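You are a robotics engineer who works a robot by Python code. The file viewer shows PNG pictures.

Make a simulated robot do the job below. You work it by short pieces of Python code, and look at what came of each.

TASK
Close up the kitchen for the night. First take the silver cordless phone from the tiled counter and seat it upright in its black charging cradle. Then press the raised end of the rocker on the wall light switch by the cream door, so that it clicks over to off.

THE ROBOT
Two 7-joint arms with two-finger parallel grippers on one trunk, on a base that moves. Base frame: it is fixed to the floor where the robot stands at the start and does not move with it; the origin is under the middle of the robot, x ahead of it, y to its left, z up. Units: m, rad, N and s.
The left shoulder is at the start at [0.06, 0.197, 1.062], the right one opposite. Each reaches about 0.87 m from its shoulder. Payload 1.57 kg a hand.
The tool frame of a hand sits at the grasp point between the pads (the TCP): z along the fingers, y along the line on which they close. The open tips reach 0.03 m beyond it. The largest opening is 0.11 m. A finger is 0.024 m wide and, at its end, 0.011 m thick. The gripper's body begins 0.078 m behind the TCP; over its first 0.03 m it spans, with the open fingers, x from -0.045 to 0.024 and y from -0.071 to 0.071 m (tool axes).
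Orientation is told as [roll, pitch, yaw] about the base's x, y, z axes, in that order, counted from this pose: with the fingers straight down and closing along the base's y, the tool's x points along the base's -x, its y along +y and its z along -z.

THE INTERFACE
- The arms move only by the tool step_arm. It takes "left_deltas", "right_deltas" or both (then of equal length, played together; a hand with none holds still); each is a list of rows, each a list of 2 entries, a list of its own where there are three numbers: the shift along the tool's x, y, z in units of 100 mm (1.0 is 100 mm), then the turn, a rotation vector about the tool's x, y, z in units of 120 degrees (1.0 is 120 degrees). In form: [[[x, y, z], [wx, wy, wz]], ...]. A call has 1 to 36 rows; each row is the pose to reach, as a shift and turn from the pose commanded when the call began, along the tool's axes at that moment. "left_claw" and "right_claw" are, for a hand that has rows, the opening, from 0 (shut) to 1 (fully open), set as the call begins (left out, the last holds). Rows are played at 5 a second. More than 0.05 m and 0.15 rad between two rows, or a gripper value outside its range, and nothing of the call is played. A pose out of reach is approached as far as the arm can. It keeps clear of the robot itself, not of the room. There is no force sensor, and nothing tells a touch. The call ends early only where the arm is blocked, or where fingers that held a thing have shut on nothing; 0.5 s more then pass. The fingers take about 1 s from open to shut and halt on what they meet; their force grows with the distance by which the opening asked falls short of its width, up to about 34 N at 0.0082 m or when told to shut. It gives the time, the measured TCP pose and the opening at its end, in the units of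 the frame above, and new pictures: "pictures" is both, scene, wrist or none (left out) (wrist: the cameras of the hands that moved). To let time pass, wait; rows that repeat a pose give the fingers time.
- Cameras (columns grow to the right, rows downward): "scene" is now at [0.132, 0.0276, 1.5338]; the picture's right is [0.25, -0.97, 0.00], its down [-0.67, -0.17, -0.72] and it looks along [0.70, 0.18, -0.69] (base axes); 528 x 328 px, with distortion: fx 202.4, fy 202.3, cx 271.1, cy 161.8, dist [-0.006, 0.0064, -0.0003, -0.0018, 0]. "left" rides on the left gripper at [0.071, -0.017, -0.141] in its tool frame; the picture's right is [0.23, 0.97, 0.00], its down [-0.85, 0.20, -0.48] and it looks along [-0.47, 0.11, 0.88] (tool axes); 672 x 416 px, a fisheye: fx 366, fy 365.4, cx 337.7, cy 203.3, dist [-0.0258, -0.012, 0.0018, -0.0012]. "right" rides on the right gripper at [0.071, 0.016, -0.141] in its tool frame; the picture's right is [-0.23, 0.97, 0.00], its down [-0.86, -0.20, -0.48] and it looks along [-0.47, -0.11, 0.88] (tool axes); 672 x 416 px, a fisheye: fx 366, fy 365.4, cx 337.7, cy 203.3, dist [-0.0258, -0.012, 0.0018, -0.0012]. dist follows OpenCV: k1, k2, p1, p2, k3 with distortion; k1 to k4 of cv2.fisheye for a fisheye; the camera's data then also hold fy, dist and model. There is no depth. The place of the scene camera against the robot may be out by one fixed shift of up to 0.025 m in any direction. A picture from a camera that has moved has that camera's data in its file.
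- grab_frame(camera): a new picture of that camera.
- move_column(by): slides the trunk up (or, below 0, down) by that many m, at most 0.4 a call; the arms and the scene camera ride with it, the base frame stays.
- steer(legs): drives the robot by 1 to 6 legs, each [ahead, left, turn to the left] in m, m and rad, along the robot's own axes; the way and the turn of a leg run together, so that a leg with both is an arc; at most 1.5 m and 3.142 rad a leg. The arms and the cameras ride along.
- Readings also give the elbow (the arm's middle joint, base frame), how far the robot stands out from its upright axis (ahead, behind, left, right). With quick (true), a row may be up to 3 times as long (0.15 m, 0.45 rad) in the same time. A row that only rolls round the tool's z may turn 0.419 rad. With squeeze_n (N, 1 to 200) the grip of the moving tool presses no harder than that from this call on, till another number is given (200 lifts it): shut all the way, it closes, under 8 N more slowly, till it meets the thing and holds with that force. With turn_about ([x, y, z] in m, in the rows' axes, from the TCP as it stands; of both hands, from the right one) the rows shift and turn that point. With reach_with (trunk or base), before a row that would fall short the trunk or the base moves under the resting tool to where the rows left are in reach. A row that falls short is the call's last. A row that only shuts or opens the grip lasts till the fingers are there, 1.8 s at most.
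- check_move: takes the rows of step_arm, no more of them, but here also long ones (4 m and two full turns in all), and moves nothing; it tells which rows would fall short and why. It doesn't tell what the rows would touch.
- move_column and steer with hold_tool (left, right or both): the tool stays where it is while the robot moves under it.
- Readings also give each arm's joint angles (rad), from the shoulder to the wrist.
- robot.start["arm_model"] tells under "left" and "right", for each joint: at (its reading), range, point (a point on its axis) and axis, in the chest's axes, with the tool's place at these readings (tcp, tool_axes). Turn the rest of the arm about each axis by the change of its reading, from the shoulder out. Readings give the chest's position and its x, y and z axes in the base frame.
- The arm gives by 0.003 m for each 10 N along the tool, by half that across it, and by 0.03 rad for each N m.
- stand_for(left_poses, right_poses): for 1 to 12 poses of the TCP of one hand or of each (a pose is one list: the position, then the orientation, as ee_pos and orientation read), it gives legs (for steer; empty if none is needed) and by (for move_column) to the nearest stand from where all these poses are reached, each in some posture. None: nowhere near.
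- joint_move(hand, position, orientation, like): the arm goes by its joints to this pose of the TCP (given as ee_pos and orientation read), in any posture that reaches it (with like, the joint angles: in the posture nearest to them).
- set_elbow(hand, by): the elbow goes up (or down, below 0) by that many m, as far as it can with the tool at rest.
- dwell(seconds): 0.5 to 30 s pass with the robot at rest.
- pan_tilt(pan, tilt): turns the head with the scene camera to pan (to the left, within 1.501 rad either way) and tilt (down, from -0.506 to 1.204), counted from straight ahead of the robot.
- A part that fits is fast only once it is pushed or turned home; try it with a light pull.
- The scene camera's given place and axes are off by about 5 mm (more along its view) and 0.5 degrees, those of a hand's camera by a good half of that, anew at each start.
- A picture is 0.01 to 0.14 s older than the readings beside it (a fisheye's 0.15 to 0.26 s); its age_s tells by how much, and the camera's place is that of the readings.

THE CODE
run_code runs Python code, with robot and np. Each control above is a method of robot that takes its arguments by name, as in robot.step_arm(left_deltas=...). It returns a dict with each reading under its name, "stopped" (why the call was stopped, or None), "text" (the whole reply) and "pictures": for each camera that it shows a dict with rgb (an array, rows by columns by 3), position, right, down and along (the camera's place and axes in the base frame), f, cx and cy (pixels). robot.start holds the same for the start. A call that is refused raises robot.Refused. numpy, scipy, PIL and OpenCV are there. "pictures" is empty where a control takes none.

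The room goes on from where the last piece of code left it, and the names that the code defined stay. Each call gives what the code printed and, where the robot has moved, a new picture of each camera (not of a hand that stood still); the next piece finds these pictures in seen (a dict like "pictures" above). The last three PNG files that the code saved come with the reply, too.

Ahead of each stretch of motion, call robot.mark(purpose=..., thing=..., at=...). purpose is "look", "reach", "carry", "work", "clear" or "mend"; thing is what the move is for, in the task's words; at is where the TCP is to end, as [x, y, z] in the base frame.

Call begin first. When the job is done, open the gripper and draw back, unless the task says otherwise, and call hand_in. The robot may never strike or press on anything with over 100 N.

Request:
begin()

```text
The code runs in /workdir/runs/start0.
t: 0.0
left_ee_pos: [0.3372, 0.3493, 1.245]
left_orientation: [-0.002, 0.002, 0.0]
left_width: 0.1097
left_joint angles: [0.333, -0.03, -0.161, 1.33, -0.005, 1.841, -0.497]
left_elbow: [0.0812, 0.2128, 1.3713]
right_ee_pos: [0.379, 0.0456, 1.1561]
right_orientation: [0.0, 0.0, 0.0]
right_width: 0.1098
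right_joint angles: [-0.546, 0.178, 0.126, 1.381, -0.023, 1.583, 0.67]
right_elbow: [0.1361, -0.1481, 1.3587]
trunk travel left (down, up): [-0.557, 0.433]
robot x, y, heading: [-0.0002, 0.001, 0.004]
stands out: [0.43, 0.29, 0.421, 0.288]
chest position: [0.0017, 0.0008, 1.0599]
chest axes: [[1.0, 0.0, -0.0014], [0.0, 1.0, -0.0011], [0.0014, 0.0011, 1.0]]
head pan, tilt: [0.255, 0.759]
at 0 s; pictures: scene, right, left
```

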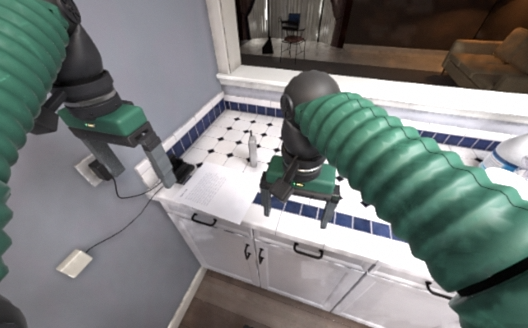

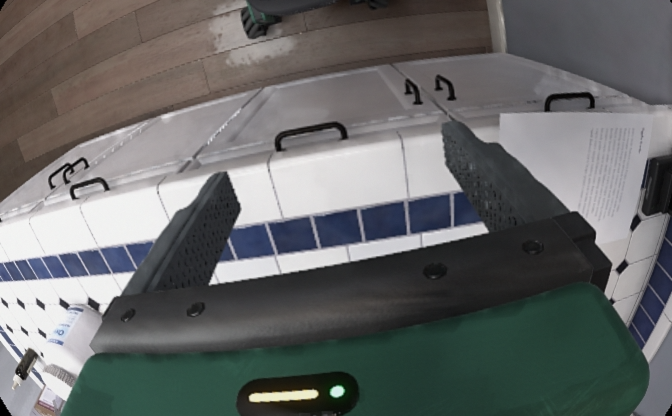

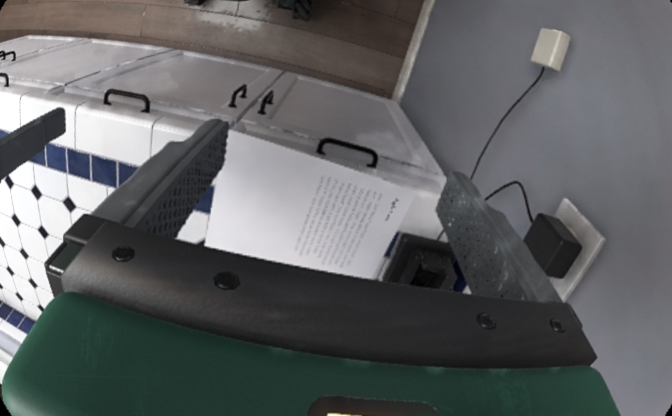

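```python
from PIL import Image
import cv2, os
print(robot.start.keys())
for k,v in robot.start['pictures'].items():
    print(k, {a:(b if a!='rgb' else b.shape) for a,b in v.items()})
print(robot.start['arm_model'])
def save(p,name,box=None,s=3):
    im=Image.fromarray(p['rgb'] if isinstance(p,dict) else p)
    if box: im=im.crop(box)
    im=im.resize((int(im.width*s),int(im.height*s)),Image.BICUBIC)
    im.save(name)
P0=robot.start['pictures']
save(P0['scene'],'a.png',s=3)
save(P0['scene'],'b.png',box=(130,100,300,230),s=7)
save(P0['left'],'c.png',box=(340,170,620,330),s=5)
print([m for m in dir(robot) if not m.startswith('_')])
```

```text
dict_keys(['stopped', 'text', 't', 'left_ee_pos', 'left_orientation', 'left_width', 'left_joint angles', 'left_elbow', 'right_ee_pos', 'right_orientation', 'right_width', 'right_joint angles', 'right_elbow', 'trunk travel left (down, up)', 'robot x, y, heading', 'stands out', 'chest position', 'chest axes', 'head pan, tilt', 'pictures', 'arm_model'])
scene {'position': array([0.132 , 0.0276, 1.5338]), 'right': array([ 2.512e-01, -9.679e-01,  8.000e-04]), 'down': array([-0.6671, -0.1737, -0.7244]), 'along': array([ 0.7013,  0.1815, -0.6894]), 'f': 202.4, 'cx': 271.1, 'cy': 161.8, 'fy': 202.3, 'dist': array([-0.006 ,  0.0064, -0.0003, -0.0018,  0.    ]), 'model': 'radial', 'age_s': 0.026, 'rgb': (328, 528, 3)}
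right {'position': array([0.3066, 0.0619, 1.2958]), 'right': array([ 0.2283,  0.9736, -0.0019]), 'down': array([ 0.8555, -0.1996,  0.4776]), 'along': array([ 0.4646, -0.1106, -0.8785]), 'f': 366.0, 'cx': 337.7, 'cy': 203.3, 'fy': 365.4, 'dist': array([-0.0258, -0.012 ,  0.0018, -0.0012]), 'model': 'fisheye', 'age_s': 0.184, 'rgb': (416, 672, 3)}
left {'position': array([0.2679, 0.3346, 1.385 ]), 'right': array([-2.272e-01,  9.739e-01,  7.000e-04]), 'down': array([0.8558, 0.1994, 0.4774]), 'along': array([ 0.4648,  0.1091, -0.8787]), 'f': 366.0, 'cx': 337.7, 'cy': 203.3, 'fy': 365.4, 'dist': array([-0.0258, -0.012 ,  0.0018, -0.0012]), 'model': 'fisheye', 'age_s': 0.182, 'rgb': (416, 672, 3)}
{'left': {'at': [0.33406, -0.03019, -0.16127, 1.33046, -0.00506, 1.84062, -0.49672], 'range': [[-2.25147, 2.25147], [-0.31416, 2.70526], [-2.56563, 2.56563], [0.03491, 2.56563], [-2.86234, 2.86234], [-2.00713, 2.00713], [-3.00197, 3.00197]], 'point': [[0.0587, 0.1961, -0.0987], [0.0586, 0.196, 0.0013], [0.0558, 0.195, 0.0944], [0.0805, 0.2094, 0.3128], [0.1559, 0.2505, 0.3736], [0.3341, 0.347, 0.4301], [0.3342, 0.3471, 0.3601]], 'axis': [[-0.0014, -0.0011, 1.0], [-0.3279, 0.9447, 0.0006], [0.0299, 0.011, -0.9995], [-0.4753, 0.8798, -0.0045], [-0.8469, -0.4589, -0.2685], [-0.4765, 0.8792, 0.0003], [-0.0017, -0.0013, 1.0]], 'slides': [False, False, False, False, False, False, False], 'tcp': [0.3345, 0.3473, 0.1871], 'tool_axes': [[-1.0, 0.0, -0.0017], [0.0, 1.0, 0.0013], [0.0017, 0.0013, -1.0]]}, 'right': {'at': [-0.54629, 0.17802, 0.12619, 1.3809, -0.02286, 1.58354, 0.67003], 'range': [[-2.25147, 2.25147], [-0.31416, 2.70526], [-2.56563, 2.56563], [0.03491, 2.56563], [-2.86234, 2.86234], [-2.00713, 2.00713], [-3.00197, 3.00197]], 'point': [[0.0587, -0.1983, -0.0992], [0.0586, -0.1984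, 0.0008], [0.0725, -0.1899, 0.0926], [0.1325, -0.1483, 0.3004], [0.2101, -0.0878, 0.3374], [0.375, 0.0428, 0.3405], [0.3751, 0.0429, 0.2705]], 'axis': [[0.0014, 0.0011, -1.0], [-0.5194, 0.8545, 0.0003], [0.1501, 0.0909, 0.9845], [-0.6212, 0.7834, 0.0223], [0.7837, 0.621, 0.0149], [-0.621, 0.7838, -0.0006], [0.0021, 0.0009, -1.0]], 'slides': [False, False, False, False, False, False, False], 'tcp': [0.3755, 0.043, 0.0975], 'tool_axes': [[-1.0, 0.0, -0.0021], [0.0, 1.0, 0.0009], [0.0021, 0.0009, -1.0]]}}
['Refused', 'start']
at 0 s; pictures: a.png, b.png, c.png
```

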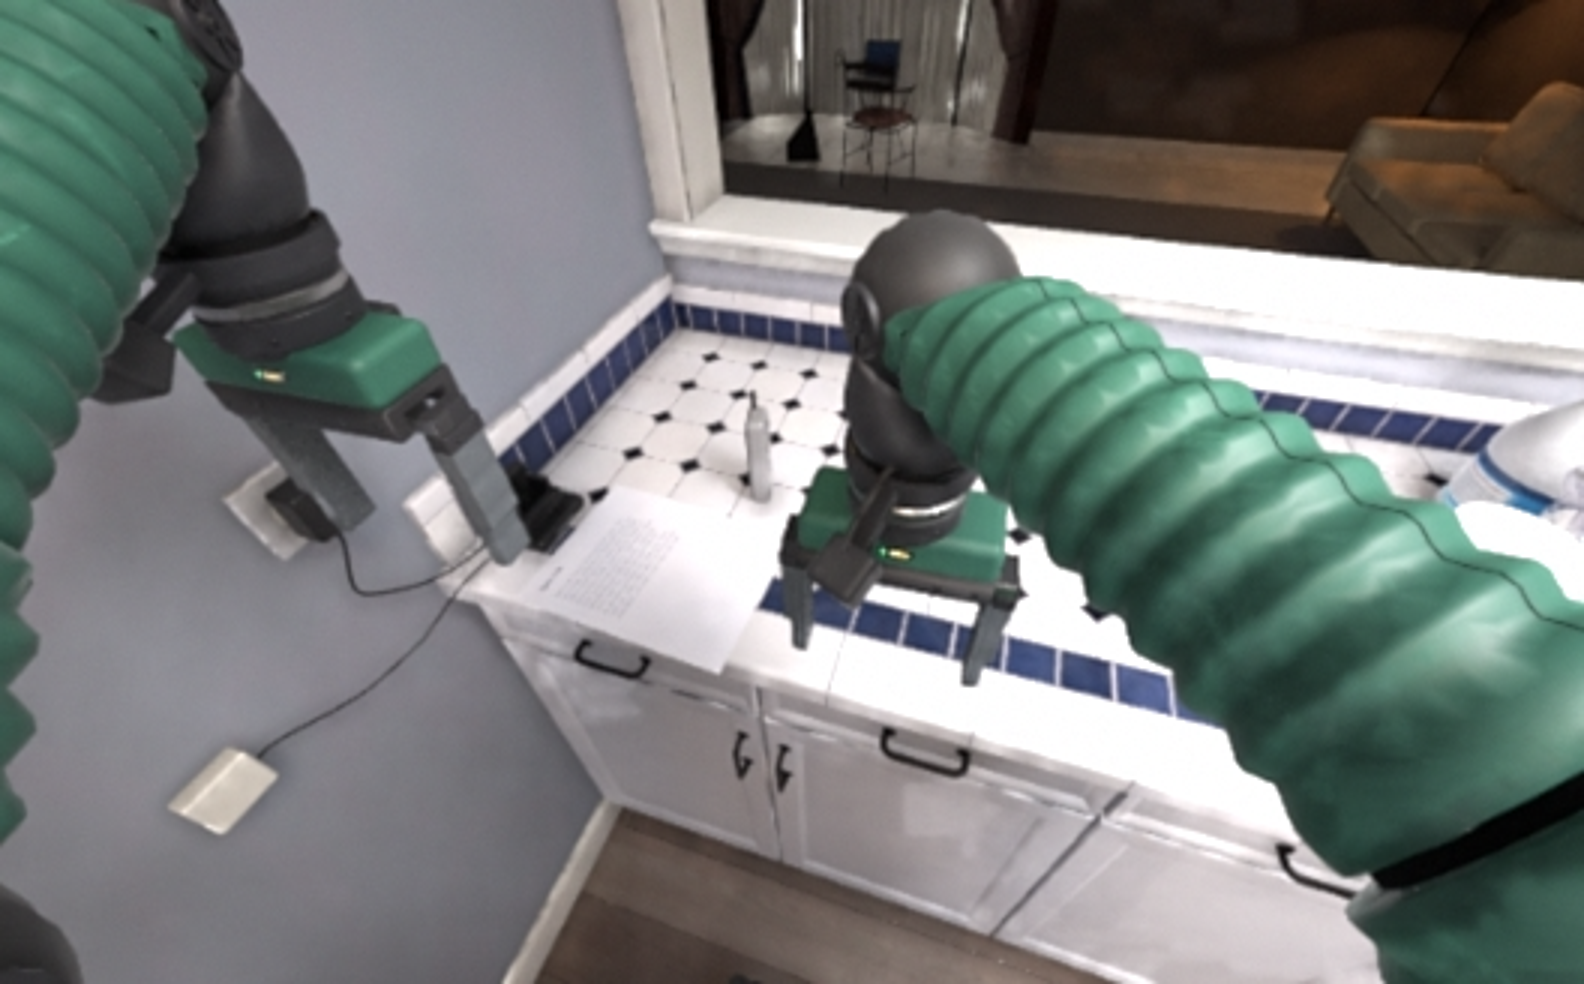

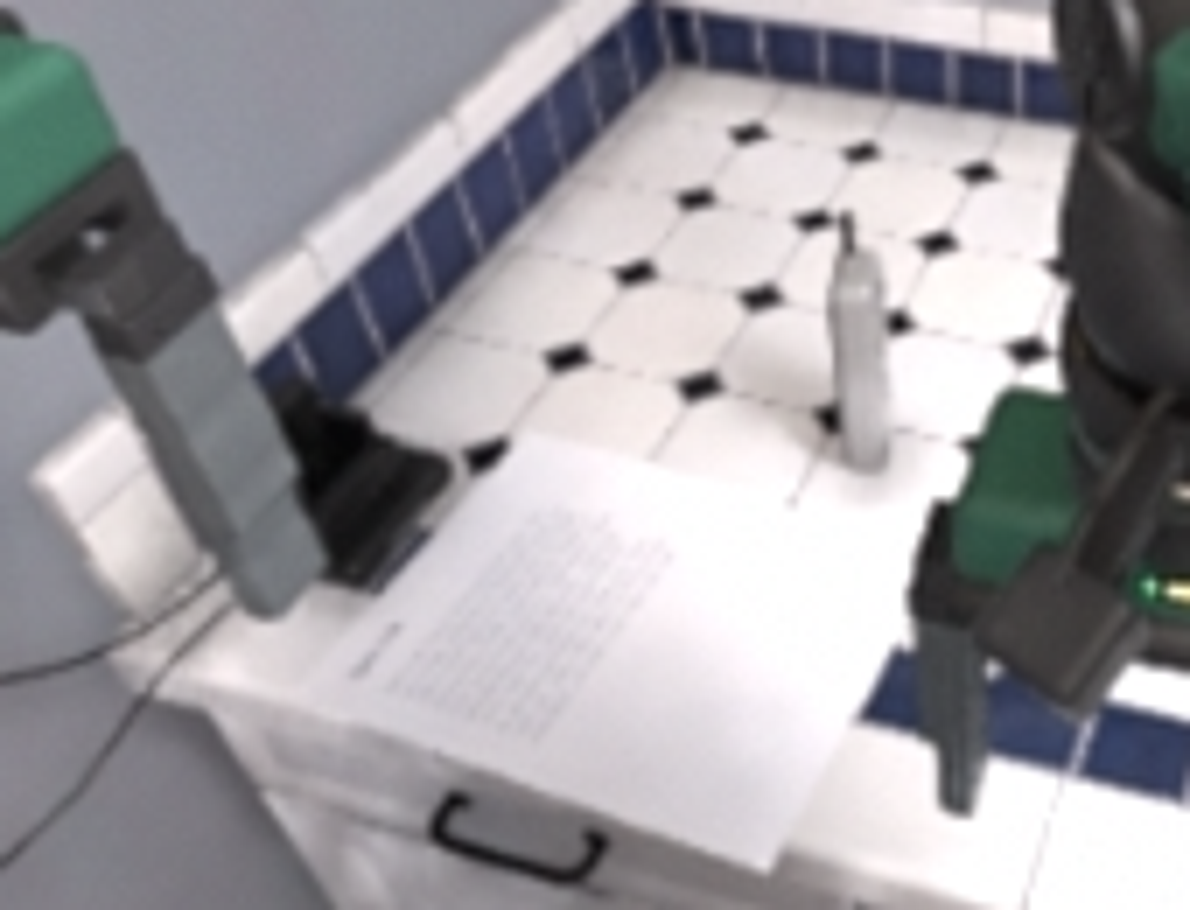

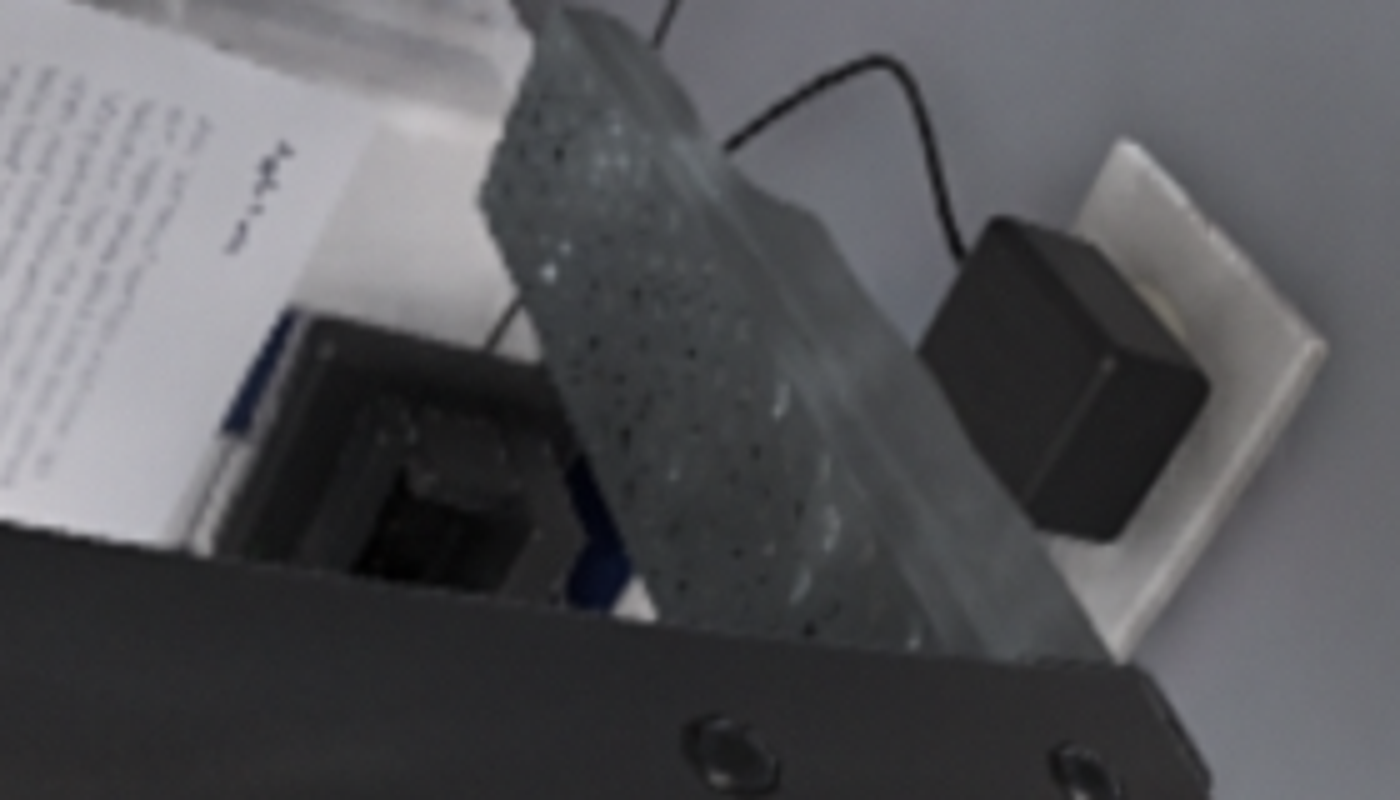

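```python
from scipy.spatial.transform import Rotation as Rot
np.set_printoptions(precision=4,suppress=True)
def K(p): return np.array([[p['f'],0,p['cx']],[0,p.get('fy',p['f']),p['cy']],[0,0,1.]])
def CR(p): return np.array([p['right'],p['down'],p['along']]).T
def ray(p,u,v):
    a=np.array([[[u,v]]],float)
    if p['model']=='fisheye': n=cv2.fisheye.undistortPoints(a,K(p),np.array(p['dist'],float))[0,0]
    else: n=cv2.undistortPoints(a,K(p),np.array(p['dist'],float))[0,0]
    d=CR(p)@np.array([n[0],n[1],1]); return np.array(p['position'],float),d/np.linalg.norm(d)
def proj(p,X):
    X=np.atleast_2d(np.array(X,float)); c=(X-p['position'])@CR(p)
    if p['model']=='fisheye':
        r=np.hypot(c[:,0],c[:,1]); th=np.arctan2(r,c[:,2]); k=p['dist']
        td=th*(1+k[0]*th**2+k[1]*th**4+k[2]*th**6+k[3]*th**8)
        return np.c_[p['cx']+p['f']*td*c[:,0]/r,p['cy']+p['fy']*td*c[:,1]/r]
    k1,k2,p1,p2,k3=p['dist']; x=c[:,0]/c[:,2]; y=c[:,1]/c[:,2]; r2=x*x+y*y; s=1+k1*r2+k2*r2**2+k3*r2**3
    return np.c_[p['cx']+p['f']*(x*s+2*p1*x*y+p2*(r2+2*x*x)),p['cy']+p['fy']*(y*s+p1*(r2+2*y*y)+2*p2*x*y)]
def onz(p,u,v,z):
    o,d=ray(p,u,v); return o+d*(z-o[2])/d[2]
def onplane(p,u,v,n,c):
    o,d=ray(p,u,v); n=np.array(n,float); return o+d*(c-o@n)/(d@n)
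def tri(obs):
    A=np.zeros((3,3));b=np.zeros(3);rs=[ray(*o) for o in obs]
    for o,d in rs:
        M=np.eye(3)-np.outer(d,d);A+=M;b+=M@o
    X=np.linalg.solve(A,b); return X,np.array([np.linalg.norm(np.cross(X-o,d)) for o,d in rs])
def avg(cam,n=8):
    fs=[robot.grab_frame(camera=cam)['pictures'][cam] for i in range(n)]
    p=dict(fs[-1]); p['f32']=np.mean([f['rgb'].astype(np.float32) for f in fs],0); p['rgb']=p['f32'].round().astype(np.uint8); return p
S,L,R_=P0['scene'],P0['left'],P0['right']
print(tri([(S,240,224),(L,228,129),(R_,500,113)]))
print(tri([(S,172,199),(L,416,194),(R_,653,114)]))
print(tri([(S,183,184.5),(L,400,232)]))
S0=avg('scene');L0=avg('left')
def gam(p,g=0.5):
    a=p.get('f32',p['rgb']).astype(float); return (255*(a/255)**g).astype(np.uint8)
save(gam(S0,.6),'a.png',box=(150,140,220,200),s=14)
save(gam(S0,1.5),'b.png',box=(230,120,280,175),s=16)
save(gam(L0,.5),'c.png',box=(370,215,490,305),s=10)
```

```text
(array([0.4381, 0.2182, 0.916 ]), array([0.005 , 0.0018, 0.0033]))
(array([0.4743, 0.5006, 0.9115]), array([0.0031, 0.0028, 0.0046]))
(array([0.5506, 0.5011, 0.9069]), array([0.0017, 0.0017]))
at 0 s; pictures: a.png, b.png, c.png
```

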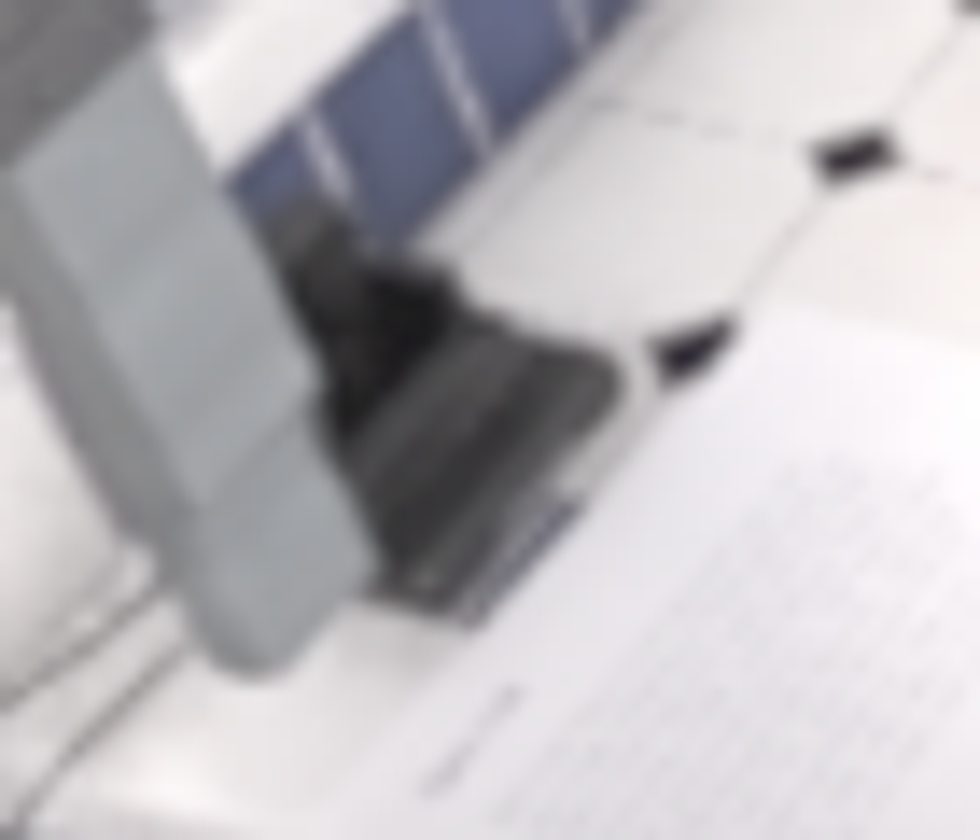

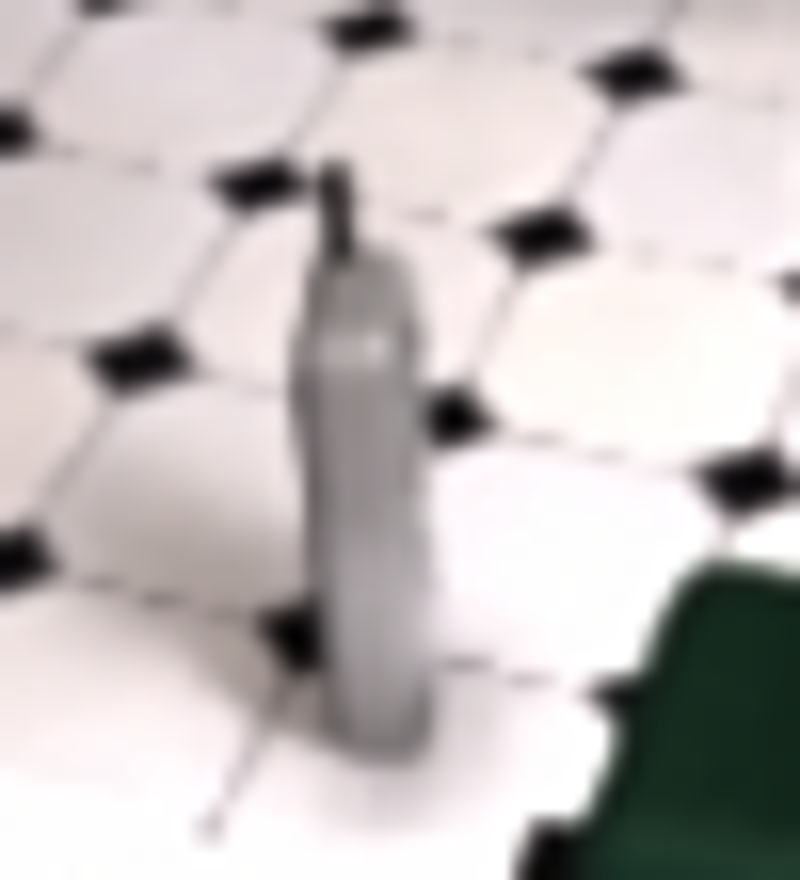

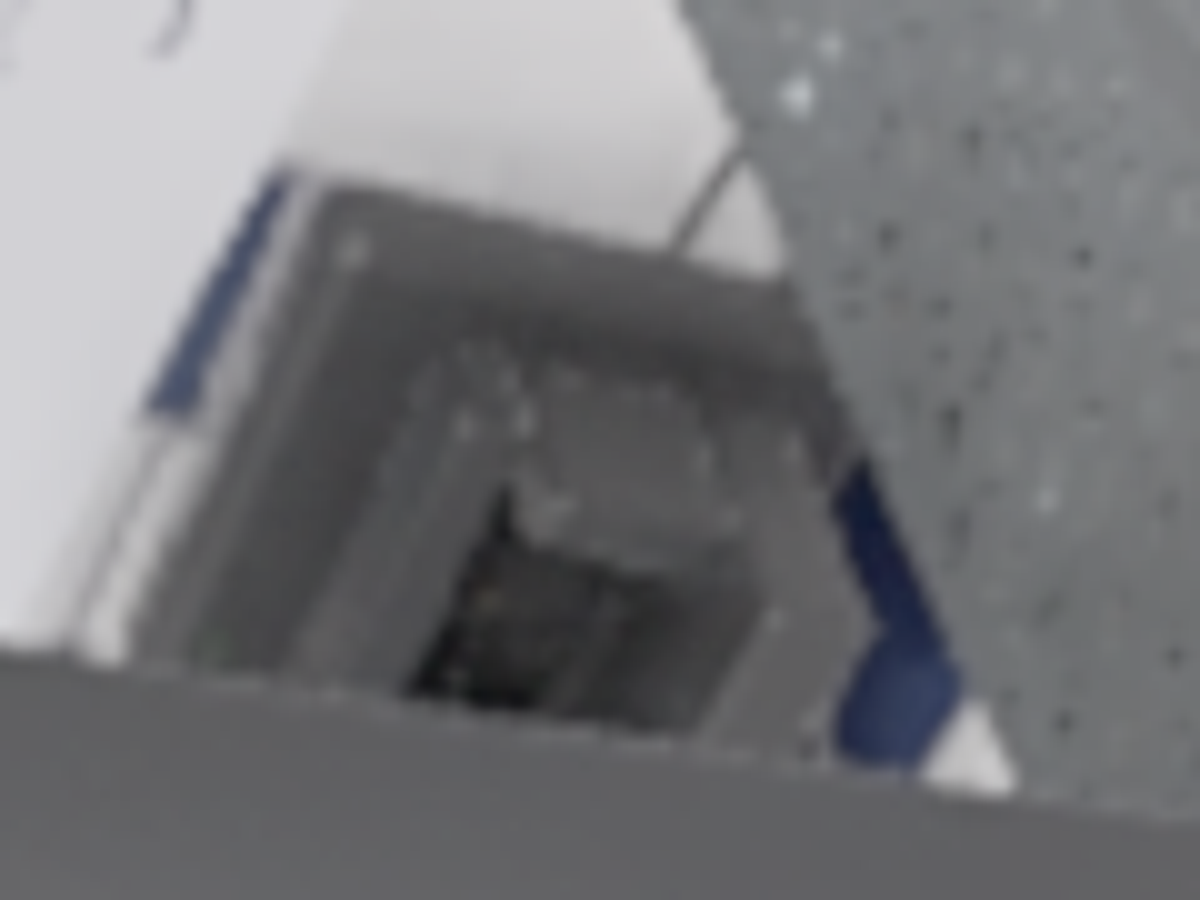

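```python
def topview(p,x0,x1,y0,y1,z,res=0.001,g=1.0,grid=0.05):
    xs=np.arange(x1,x0,-res); ys=np.arange(y1,y0,-res)
    XX,YY=np.meshgrid(xs,ys,indexing='ij')
    uv=proj(p,np.c_[XX.ravel(),YY.ravel(),np.full(XX.size,z)]).astype(np.float32)
    im=cv2.remap(gam(p,g),uv[:,0].reshape(XX.shape),uv[:,1].reshape(XX.shape),cv2.INTER_CUBIC)
    im=np.ascontiguousarray(im)
    if grid:
        for x in np.arange(np.ceil(x0/grid)*grid,x1,grid):
            r=int(round((x1-x)/res)); cv2.line(im,(0,r),(12,r),(255,0,0),1); cv2.putText(im,'%.2f'%x,(14,r+4),0,0.4,(255,0,0),1)
            for y in np.arange(np.ceil(y0/grid)*grid,y1,grid):
                cv2.circle(im,(int(round((y1-y)/res)),r),1,(255,0,0),-1)
        for y in np.arange(np.ceil(y0/grid)*grid,y1,grid):
            c=int(round((y1-y)/res)); cv2.line(im,(c,0),(c,12),(255,0,0),1); cv2.putText(im,'%.2f'%y,(c-14,24),0,0.4,(255,0,0),1)
    return im
Image.fromarray(topview(S0,0.3,1.3,-0.3,0.8,0.91)).save('a.png')
Image.fromarray(topview(L0,0.3,0.8,0.1,0.75,0.91,res=0.0006,g=.6)).save('b.png')
print(onz(S0,253.5,167,0.91), ray(S0,251.5,141.5),ray(S0,250.5,129.5))
print('wall floor',onz(S0,207,269,0),onz(S0,178,327,0))
print('plate',tri([(S,74.5,166.5),(L,605,239)]),tri([(S,94,186.5),(L,565,198)]))
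```

```text
[0.7155 0.2577 0.91  ] (array([0.132 , 0.0276, 1.5338]), array([ 0.7368,  0.2898, -0.6109])) (array([0.132 , 0.0276, 1.5338]), array([ 0.7686,  0.3023, -0.5638]))
wall floor [0.515  0.5924 0.    ] [0.182 0.606 0.   ]
plate (array([0.3703, 0.6273, 1.1529]), array([0.0003, 0.0003])) (array([0.3675, 0.6181, 1.076 ]), array([0.0003, 0.0003]))
at 0 s; pictures: a.png, b.png
```

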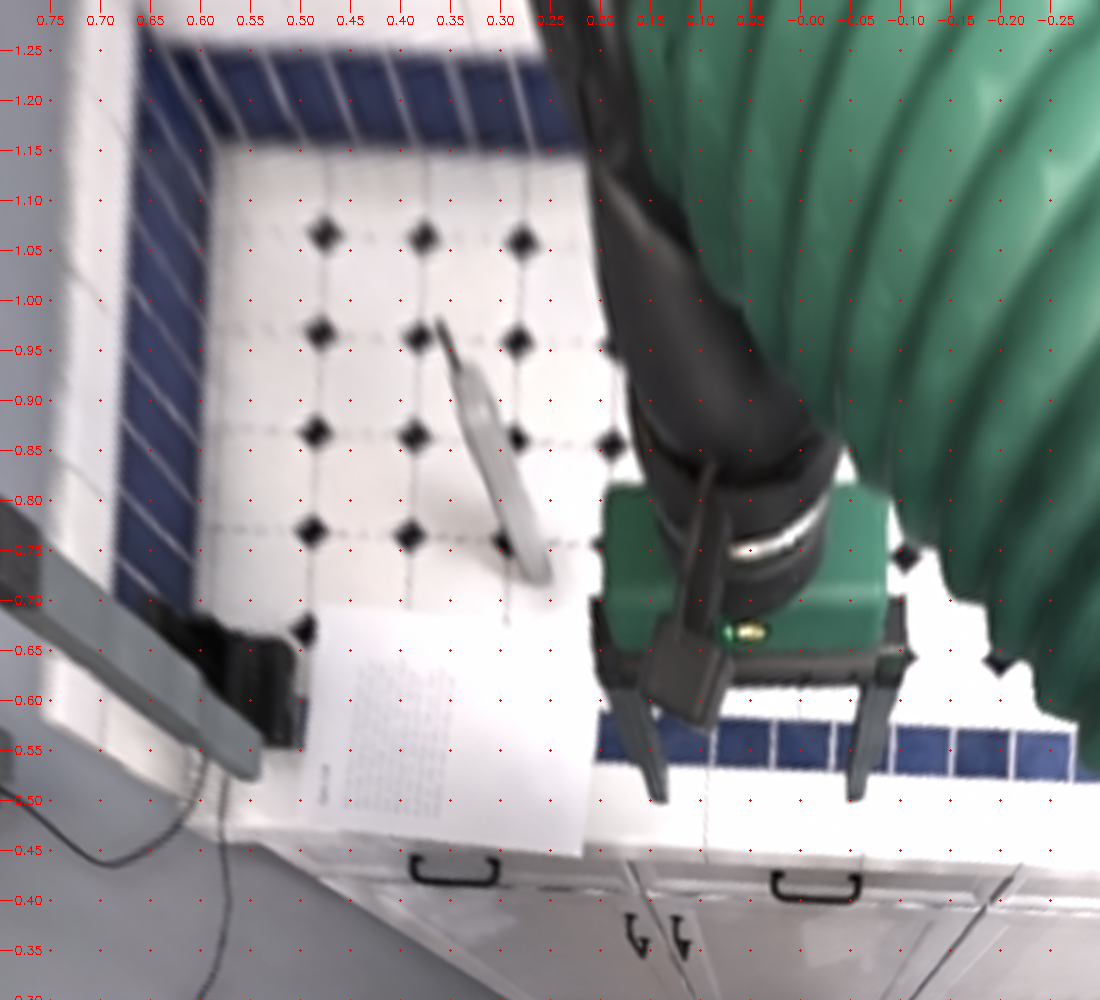

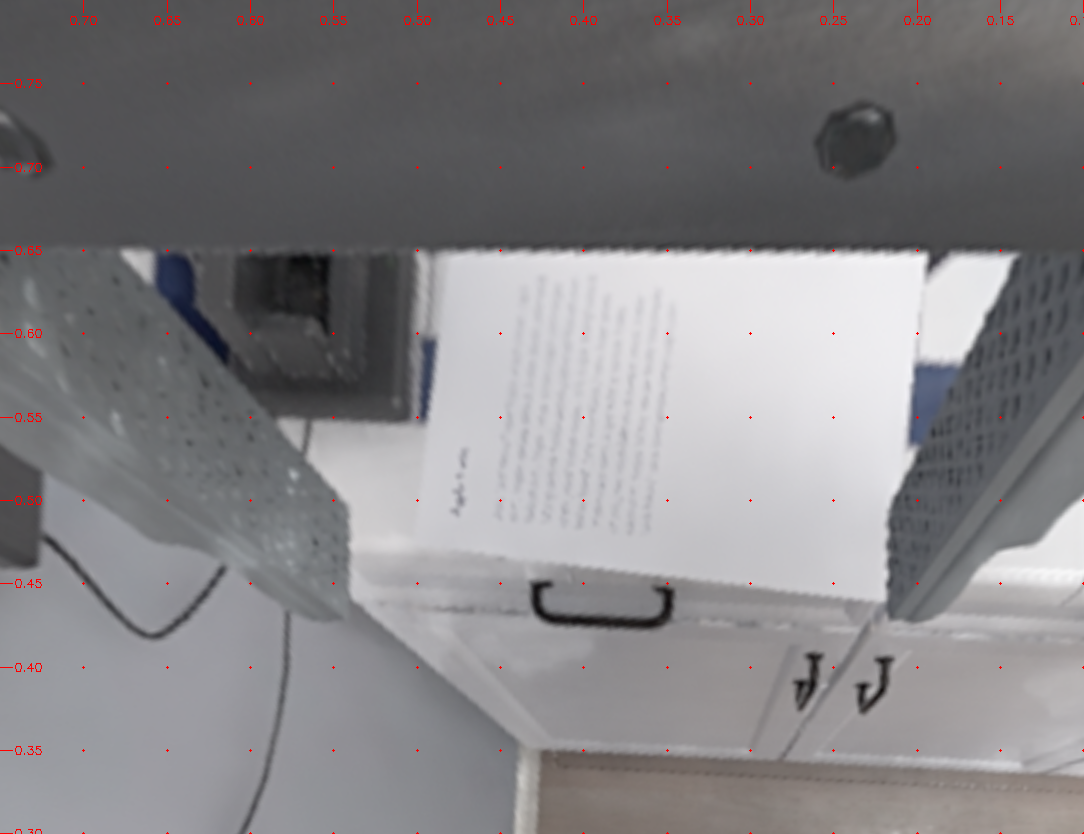

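```python
print('wheels',onz(R_,255,38,0.05),onz(R_,385,7,0.05),onz(L,302,18,0.05),onz(R_,300,12,0.15))
from scipy.optimize import least_squares
AM=robot.start['arm_model']
def fk(hand,q,full=False):
    m=AM[hand]; Rm=np.eye(3); t=np.zeros(3); pts=[]
    for i in range(7):
        a=np.array(m['axis'][i]);a/=np.linalg.norm(a);p=np.array(m['point'][i])
        pts.append(Rm@p+t)
        Ri=Rot.from_rotvec(a*(q[i]-m['at'][i])).as_matrix()
        t=t+Rm@(p-Ri@p); Rm=Rm@Ri
    P=Rm@np.array(m['tcp'])+t; Rt=Rm@np.array(m['tool_axes']).T
    return (P,Rt,np.array(pts)) if full else (P,Rt)
R0=np.diag([-1.,1,-1])
def o2R(o): return Rot.from_euler('xyz',o).as_matrix()@R0
def R2o(Rm): return Rot.from_matrix(Rm@R0.T).as_euler('xyz')
def Rz(a): return Rot.from_euler('z',a).as_matrix()
def ik(hand,P,Rm,chest,head,q0,w=0.002):
    Pc=Rz(-head)@(np.array(P)-chest); Rc=Rz(-head)@Rm; rg=np.array(AM[hand]['range'])
    def f(q):
        p,r=fk(hand,q); return np.r_[p-Pc,0.3*Rot.from_matrix(r@Rc.T).as_rotvec(),w*(q-q0)]
    s=least_squares(f,np.clip(q0,rg[:,0]+.03,rg[:,1]-.03),bounds=(rg[:,0]+.02,rg[:,1]-.02))
    return s.x,np.linalg.norm(s.fun[:6])
def graspR(face,tilt):
    # face: azimuth of the side on which hand camera sits; hand leans to that side by tilt
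    n=np.array([np.cos(face),np.sin(face),0]); up=np.array([0,0,1.])
    z=-(up*np.cos(tilt)+n*np.sin(tilt)); x=n*np.cos(tilt)-up*np.sin(tilt)
    return np.c_[x,np.cross(z,x),z]
d=np.radians
ql=np.array(robot.start['left_joint angles'])
for bx in (0.1,0.13):
  for dz in (0.1,0.2):
    for tilt in (15,25):
      ch=np.array([bx,0,1.06+dz])
      print(bx,dz,tilt)
      for nm,P,f in (('pick+y',[0.735,0.265,1.03],111),('pick-y',[0.735,0.265,1.03],-69),('place',[0.605,0.56,1.05],-90)):
        q0=ql.copy(); q0[6]=-1.6 if f>0 else 1.2
        q,e=ik('left',P,graspR(d(f),d(tilt)),ch,0,q0); print('  ',nm,q.round(2),round(e,4))
poses=[[0.735,0.265,1.03,*R2o(graspR(d(111),d(20)))],[0.735,0.265,1.03,*R2o(graspR(d(-69),d(20)))],[0.605,0.56,1.05,*R2o(graspR(d(-90),d(20)))]]
print(robot.stand_for(left_poses=[list(map(float,p)) for p in poses])['text'])
```

```text
wheels [ 0.2843 -0.2213  0.05  ] [0.2844 0.2245 0.05  ] [0.2768 0.2083 0.05  ] [ 0.2445 -0.0429  0.15  ]
0.1 0.1 15
   pick+y [ 0.23  0.89  0.01  1.    0.27  1.22 -1.52] 0.0
   pick-y [-0.05  1.07 -0.21  0.68 -0.06  1.48  1.89] 0.0001
   place [ 0.5   0.76 -0.17  1.2  -0.11  1.05  1.01] 0.0
0.1 0.1 25
   pick+y [ 0.33  0.89  0.07  1.06  0.41  1.19 -1.65] 0.0
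   pick-y [-0.11  1.21 -0.27  0.46 -0.15  1.65  1.92] 0.0002
   place [ 0.38  0.7  -0.23  1.35 -0.28  0.89  1.18] 0.0
0.1 0.2 15
   pick+y [ 0.24  1.03  0.03  1.08  0.27  1.02 -1.57] 0.0
   pick-y [-0.07  1.18 -0.22  0.8  -0.05  1.27  1.93] 0.0
   place [ 0.5   0.89 -0.16  1.28 -0.12  0.83  1.06] 0.0
0.1 0.2 25
   pick+y [ 0.35  1.04  0.11  1.11  0.41  1.   -1.73] 0.0
   pick-y [-0.12  1.31 -0.27  0.59 -0.14  1.43  1.99] 0.0001
   place [ 0.36  0.87 -0.27  1.41 -0.28  0.68  1.26] 0.0
0.13 0.1 15
   pick+y [ 0.24  0.78  0.01  1.22  0.28  1.13 -1.56] 0.0
   pick-y [-0.08  0.9  -0.21  1.   -0.08  1.34  1.9 ] 0.0
   place [ 0.51  0.67 -0.17  1.35 -0.12  0.98  0.99] 0.0
0.13 0.1 25
   pick+y [ 0.35  0.78  0.06  1.26  0.44  1.12 -1.71] 0.0
   pick-y [-0.16  0.99 -0.26  0.89 -0.19  1.44  1.97] 0.0
   place [ 0.39  0.62 -0.24  1.49 -0.3   0.82  1.18] 0.0
0.13 0.2 15
   pick+y [ 0.26  0.93  0.04  1.28  0.29  0.92 -1.62] 0.0
   pick-y [-0.1   1.04 -0.23  1.07 -0.05  1.13  1.93] 0.0
   place [ 0.52  0.82 -0.17  1.43 -0.13  0.75  1.04] 0.0
0.13 0.2 25
   pick+y [ 0.38  0.95  0.11  1.3   0.44  0.92 -1.79] 0.0
   pick-y [-0.17  1.13 -0.27  0.95 -0.16  1.25  2.03] 0.0
   place [ 0.36  0.8  -0.29  1.55 -0.3   0.6   1.26] 0.0
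legs: [[0.15, 0.0, 0.0], [0.0, 0.0, -0.262]]
by: 0.2
at 0 s; pictures: scene
```

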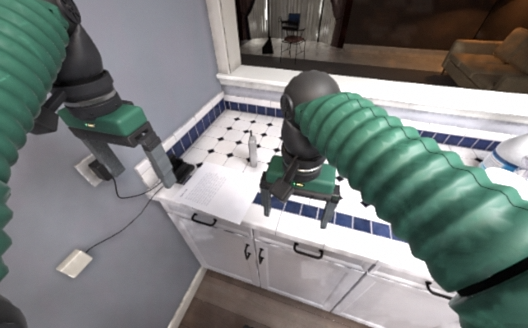

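```python
robot.mark(purpose="reach",thing="silver cordless phone",at=[0.735,0.265,1.03])
r=robot.steer(legs=[[0.115,0,0]]); print(r['text'])
r=robot.move_column(by=0.10); print(r['text'])
S1=avg('scene');L1=avg('left');R1=avg('right')
for p in (S1,L1,R1): print(proj(p,[[0.735,0.265,0.91],[0.735,0.265,1.06],[0.605,0.56,0.95]]))
```

```text
t: 2.7
left_ee_pos: [0.4567, 0.3499, 1.2447]
left_orientation: [-0.002, 0.004, 0.002]
left_width: 0.1097
left_joint angles: [0.333, -0.028, -0.161, 1.33, -0.003, 1.841, -0.496]
left_elbow: [0.1991, 0.2103, 1.373]
right_ee_pos: [0.4978, 0.0458, 1.1559]
right_orientation: [-0.004, 0.003, 0.001]
right_width: 0.1098
right_joint angles: [-0.234, 0.199, 0.508, 1.379, -0.098, 1.59, 0.733]
right_elbow: [0.264, -0.16, 1.3603]
trunk travel left (down, up): [-0.556, 0.434]
robot x, y, heading: [0.1186, -0.0008, -0.002]
stands out: [0.432, 0.308, 0.421, 0.277]
chest position: [0.1197, 0.0012, 1.0612]
chest axes: [[1.0, 0.0015, -0.0027], [-0.0015, 1.0, -0.0011], [0.0027, 0.0011, 1.0]]
head pan, tilt: [0.253, 0.759]
t: 4.5
left_ee_pos: [0.456, 0.3505, 1.3444]
left_orientation: [-0.002, 0.002, 0.002]
left_width: 0.1097
left_joint angles: [0.379, -0.028, -0.119, 1.328, -0.003, 1.843, -0.497]
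left_elbow: [0.1991, 0.2105, 1.4733]
right_ee_pos: [0.4967, 0.0479, 1.2552]
right_orientation: [-0.004, 0.001, 0.001]
right_width: 0.1098
right_joint angles: [-0.232, 0.201, 0.51, 1.377, -0.098, 1.59, 0.733]
right_elbow: [0.2642, -0.159, 1.4573]
trunk travel left (down, up): [-0.656, 0.334]
robot x, y, heading: [0.1185, -0.0008, -0.002]
stands out: [0.432, 0.308, 0.421, 0.277]
chest position: [0.1189, 0.0007, 1.1596]
chest axes: [[1.0, 0.0016, -0.0015], [-0.0016, 1.0, -0.0011], [0.0015, 0.0011, 1.0]]
head pan, tilt: [0.255, 0.759]
[[246.486  198.231 ]
 [243.2472 174.8423]
 [165.5546 202.652 ]]
[[257.7226 209.3855]
 [239.2834 258.4725]
 [439.2237 190.5045]]
[[502.9198 198.7351]
 [543.2339 252.5831]
 [649.6294 109.5877]]
at 4 s; pictures: scene, right, left
```

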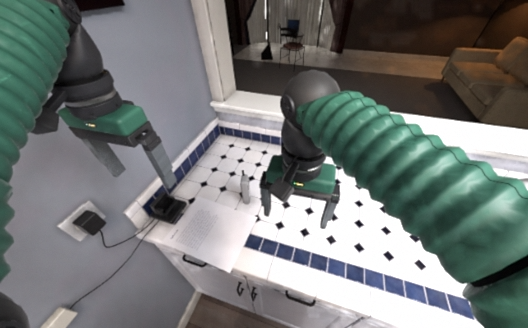

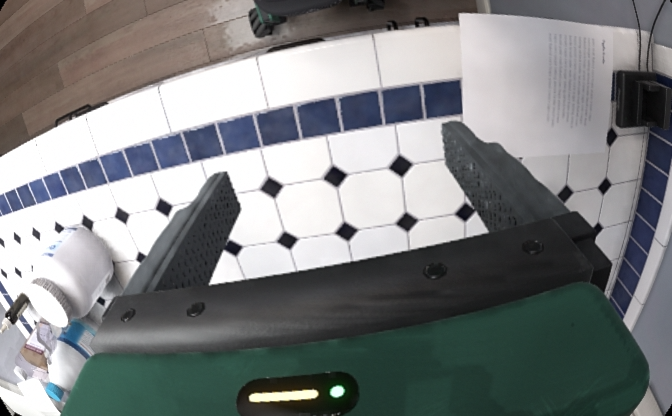

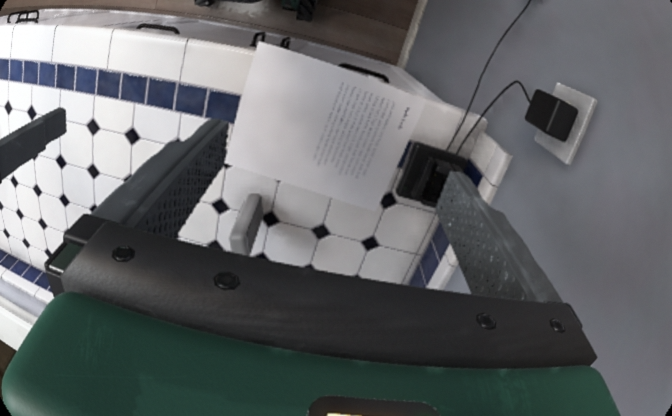

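```python
save(gam(L1,.7),'a.png',box=(215,180,295,265),s=12)
save(gam(R1,.5),'b.png',box=(600,55,672,140),s=12)
save(gam(S1,.6),'c.png',box=(135,160,265,235),s=11)
```

```text
at 4 s; pictures: a.png, b.png, c.png
```

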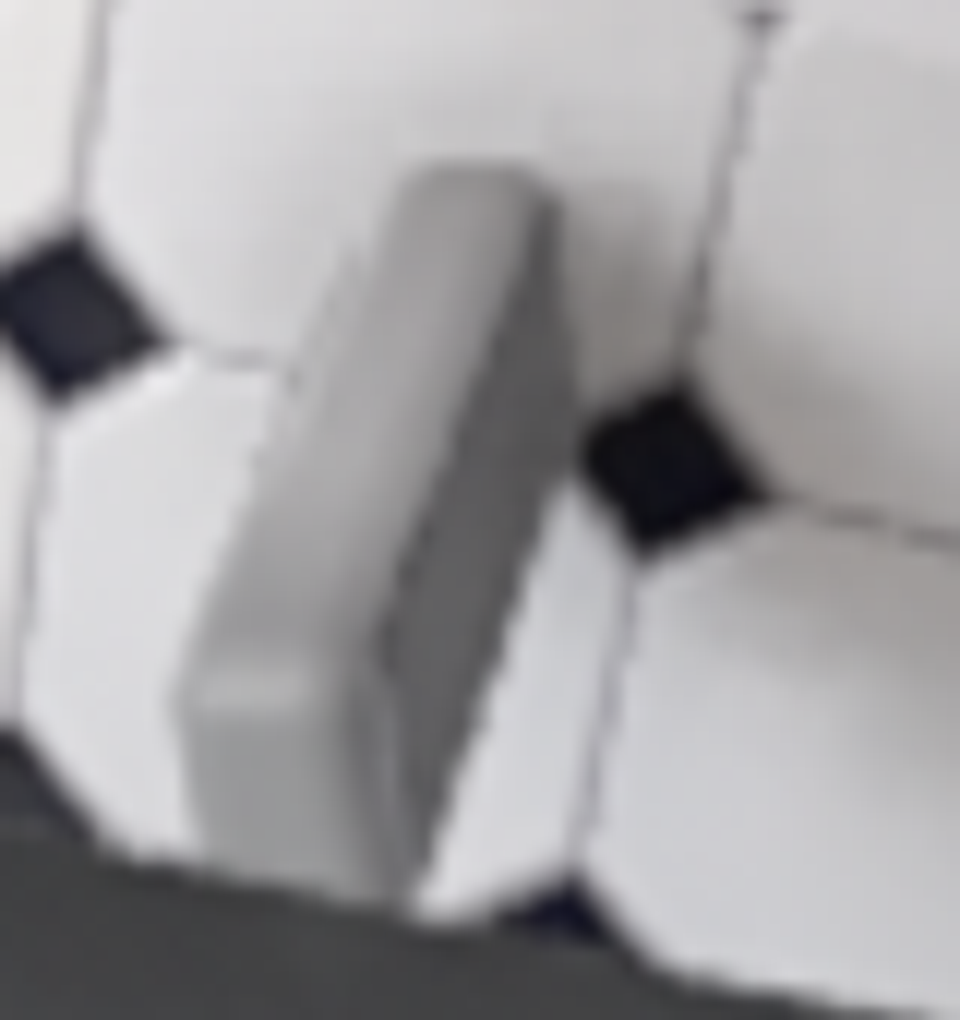

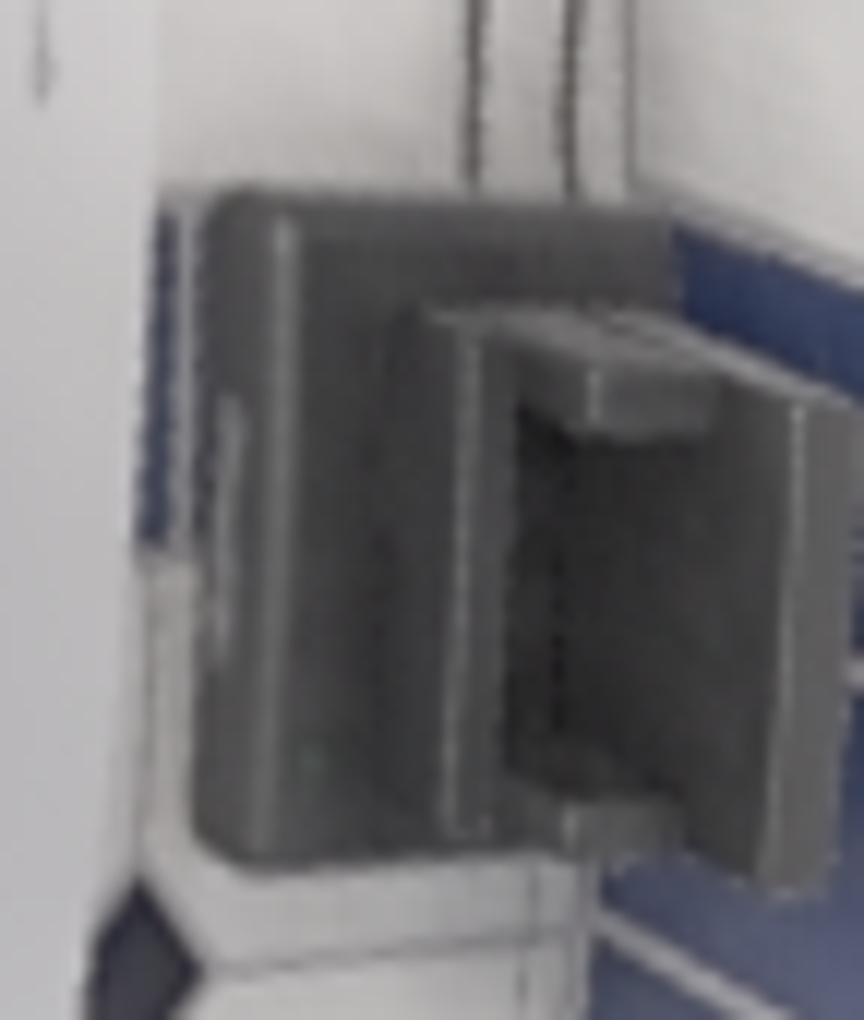

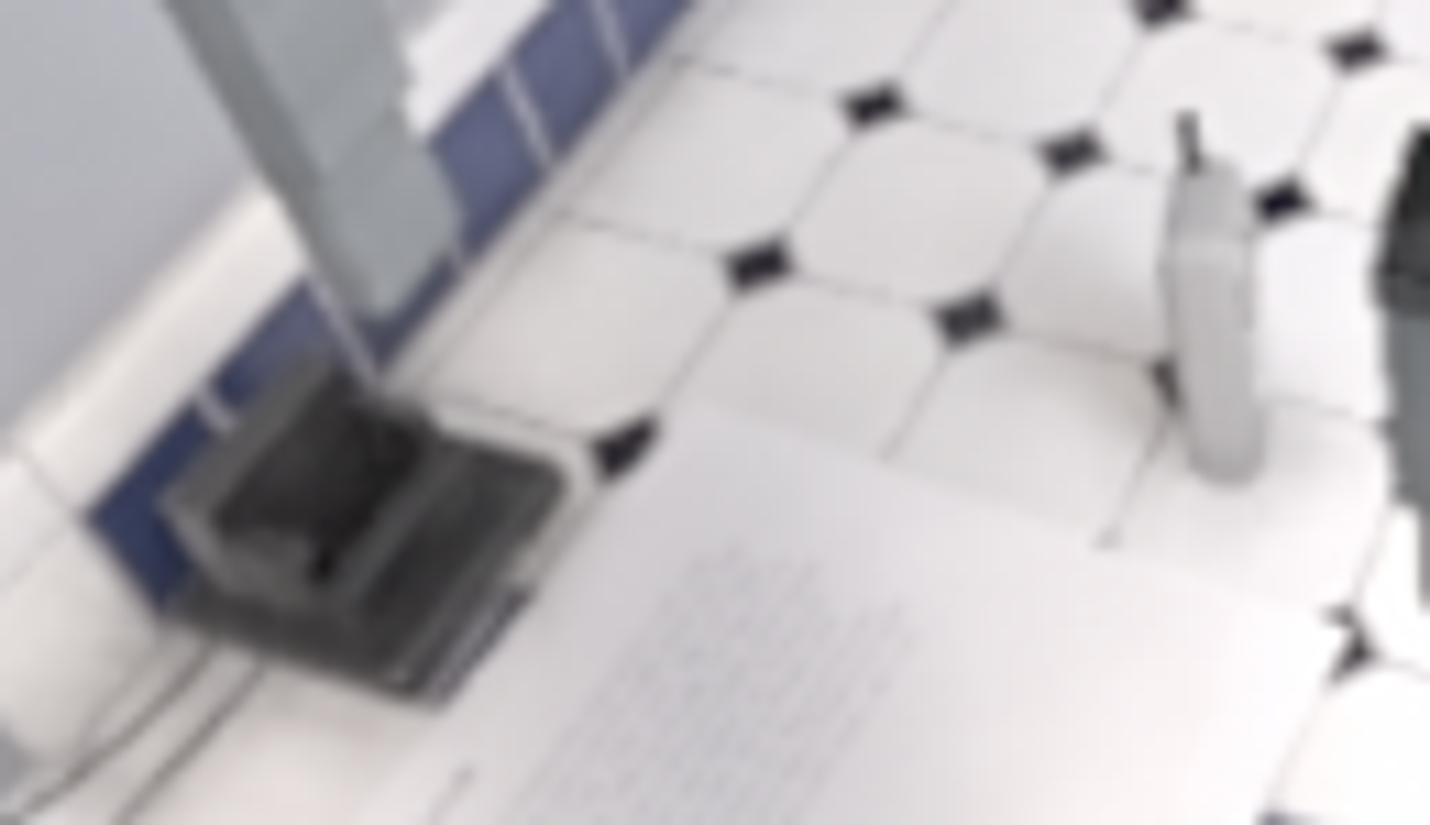

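```python
def cp(org,s,X,Y): return (org[0]+X/s-0.5,org[1]+Y/s-0.5)
def diamonds(p,z=0.91,G=None):
    # detect black diamonds around predicted grid nodes
    out={}
    g=p['f32'].mean(2) if 'f32' in p else p['rgb'].mean(2).astype(np.float32)
    for i in range(0,5):
        for j in range(0,10):
            X=node(G,i,j)
            a=np.arange(-0.034,0.0341,0.001); XX,YY=np.meshgrid(X[0]+a,X[1]+a,indexing='ij')
            W=np.c_[XX.ravel(),YY.ravel(),np.full(XX.size,X[2])]
            if ((W-p['position'])@p['along']).min()<0.02: continue
            uv=proj(p,W).astype(np.float32)
            if uv.min()<1 or uv[:,0].max()>g.shape[1]-2 or uv[:,1].max()>g.shape[0]-2: continue
            im=cv2.remap(g,uv[:,0].reshape(XX.shape),uv[:,1].reshape(XX.shape),cv2.INTER_LINEAR)
            hi=np.median(im); lo=im.min()
            if hi-lo<60: continue
            n,lab,st,ce=cv2.connectedComponentsWithStats((im<(hi+lo)/2).astype(np.uint8))
            for k in range(1,n):
                x,y,w,h,A=st[k]
                if x>0 and y>0 and x+w<len(a) and y+h<len(a) and 350<A<750 and 0.75<w/h<1.33:
                    out[(i,j)]=proj(p,[X[0]+a[0]+ce[k][1]*.001,X[1]+a[0]+ce[k][0]*.001,X[2]])[0]
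    return out
def node(G,i,j): return np.array([G[0],G[1],G[2]])+Rz(G[3])@np.array([i*G[4],-j*G[5],0])
G0=np.array([0.668,0.492,0.91,-0.04,0.099,0.099])
views=[('S',S0,0),('L',L0,0),('R',R_,0),('S',S1,1),('L',L1,1),('R',R1,1)]
det=[diamonds(p,G=G0) for _,p,_ in views]; print([len(x) for x in det])
def corr(p,c):
    q=dict(p); Rm=CR(p); q['position']=np.array(p['position'])+Rm@c[:3]; Rn=Rm@Rot.from_rotvec(c[3:]).as_matrix()
    q['right'],q['down'],q['along']=Rn.T; return q
def bundle(views,det):
    def f(x):
        G=x[:6]; C={'S':x[6:12],'L':x[12:18],'R':x[18:24]}; r=[]
        for (n,p,_),dd in zip(views,det):
            if not dd: continue
            q=corr(p,C[n]); r.append(((proj(q,[node(G,*k) for k in dd])-np.array(list(dd.values())))/0.5).ravel())
        r.append(x[6:12]/np.array([.008]*3+[.009]*3)); r.append(x[12:24]/np.array(([.003]*3+[.005]*3)*2))
        return np.concatenate(r)
    s=least_squares(f,np.r_[G0,np.zeros(18)],loss='soft_l1',x_scale=0.01); print('rms px',np.sqrt(np.mean(s.fun[:-18]**2))*.5)
    x=s.x; return x[:6],{'S':x[6:12],'L':x[12:18],'R':x[18:24]}
G,C=bundle(views,det); print(G,C)
s0,s1,l1,r1,l0=corr(S0,C['S']),corr(S1,C['S']),corr(L1,C['L']),corr(R1,C['R']),corr(L0,C['L'])
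print('top near',tri([(l1,*cp((215,180),12,265,690)),(s1,*cp((135,160),11,1212,247)),(s0,*cp((230,120),16,358,348))]))
print('bot near',tri([(l1,*cp((215,180),12,482,165)),(s1,*cp((135,160),11,1230,485)),(s0,*cp((230,120),16,380,762))]))
print('back edge bottom',onz(l1,*cp((215,180),12,556,205),G[2]),onz(l1,*cp((215,180),12,582,430),G[2]))
print('front edge top',onz(l1,*cp((215,180),12,175,700),1.055),onz(l1,*cp((215,180),12,200,860),1.055))
print('antenna',tri([(s1,*cp((135,160),11,1186,115)),(s0,*cp((230,120),16,335,162))]))
```

```text
[12, 6, 2, 21, 13, 8]
rms px 0.15143156672557945
[ 0.6617  0.4905  0.9122 -0.0486  0.0969  0.0969] {'S': array([-0.0029,  0.003 ,  0.011 , -0.0019, -0.0025,  0.004 ]), 'L': array([ 0.001 , -0.0003,  0.0011, -0.0021,  0.0009, -0.0007]), 'R': array([-0.0016,  0.0011, -0.0021, -0.0005, -0.0007,  0.0025])}
top near (array([0.7082, 0.2563, 1.0476]), array([0.0017, 0.002 , 0.0021]))
bot near (array([0.7006, 0.2578, 0.9172]), array([0.0006, 0.0004, 0.0005]))
back edge bottom [0.7069 0.2695 0.9122] [0.7448 0.2785 0.9122]
front edge top [0.7055 0.2476 1.055 ] [0.7291 0.2525 1.055 ]
antenna (array([0.7285, 0.2667, 1.0879]), array([0.0003, 0.0003]))
at 4 s; pictures: none, as the robot has not moved
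```

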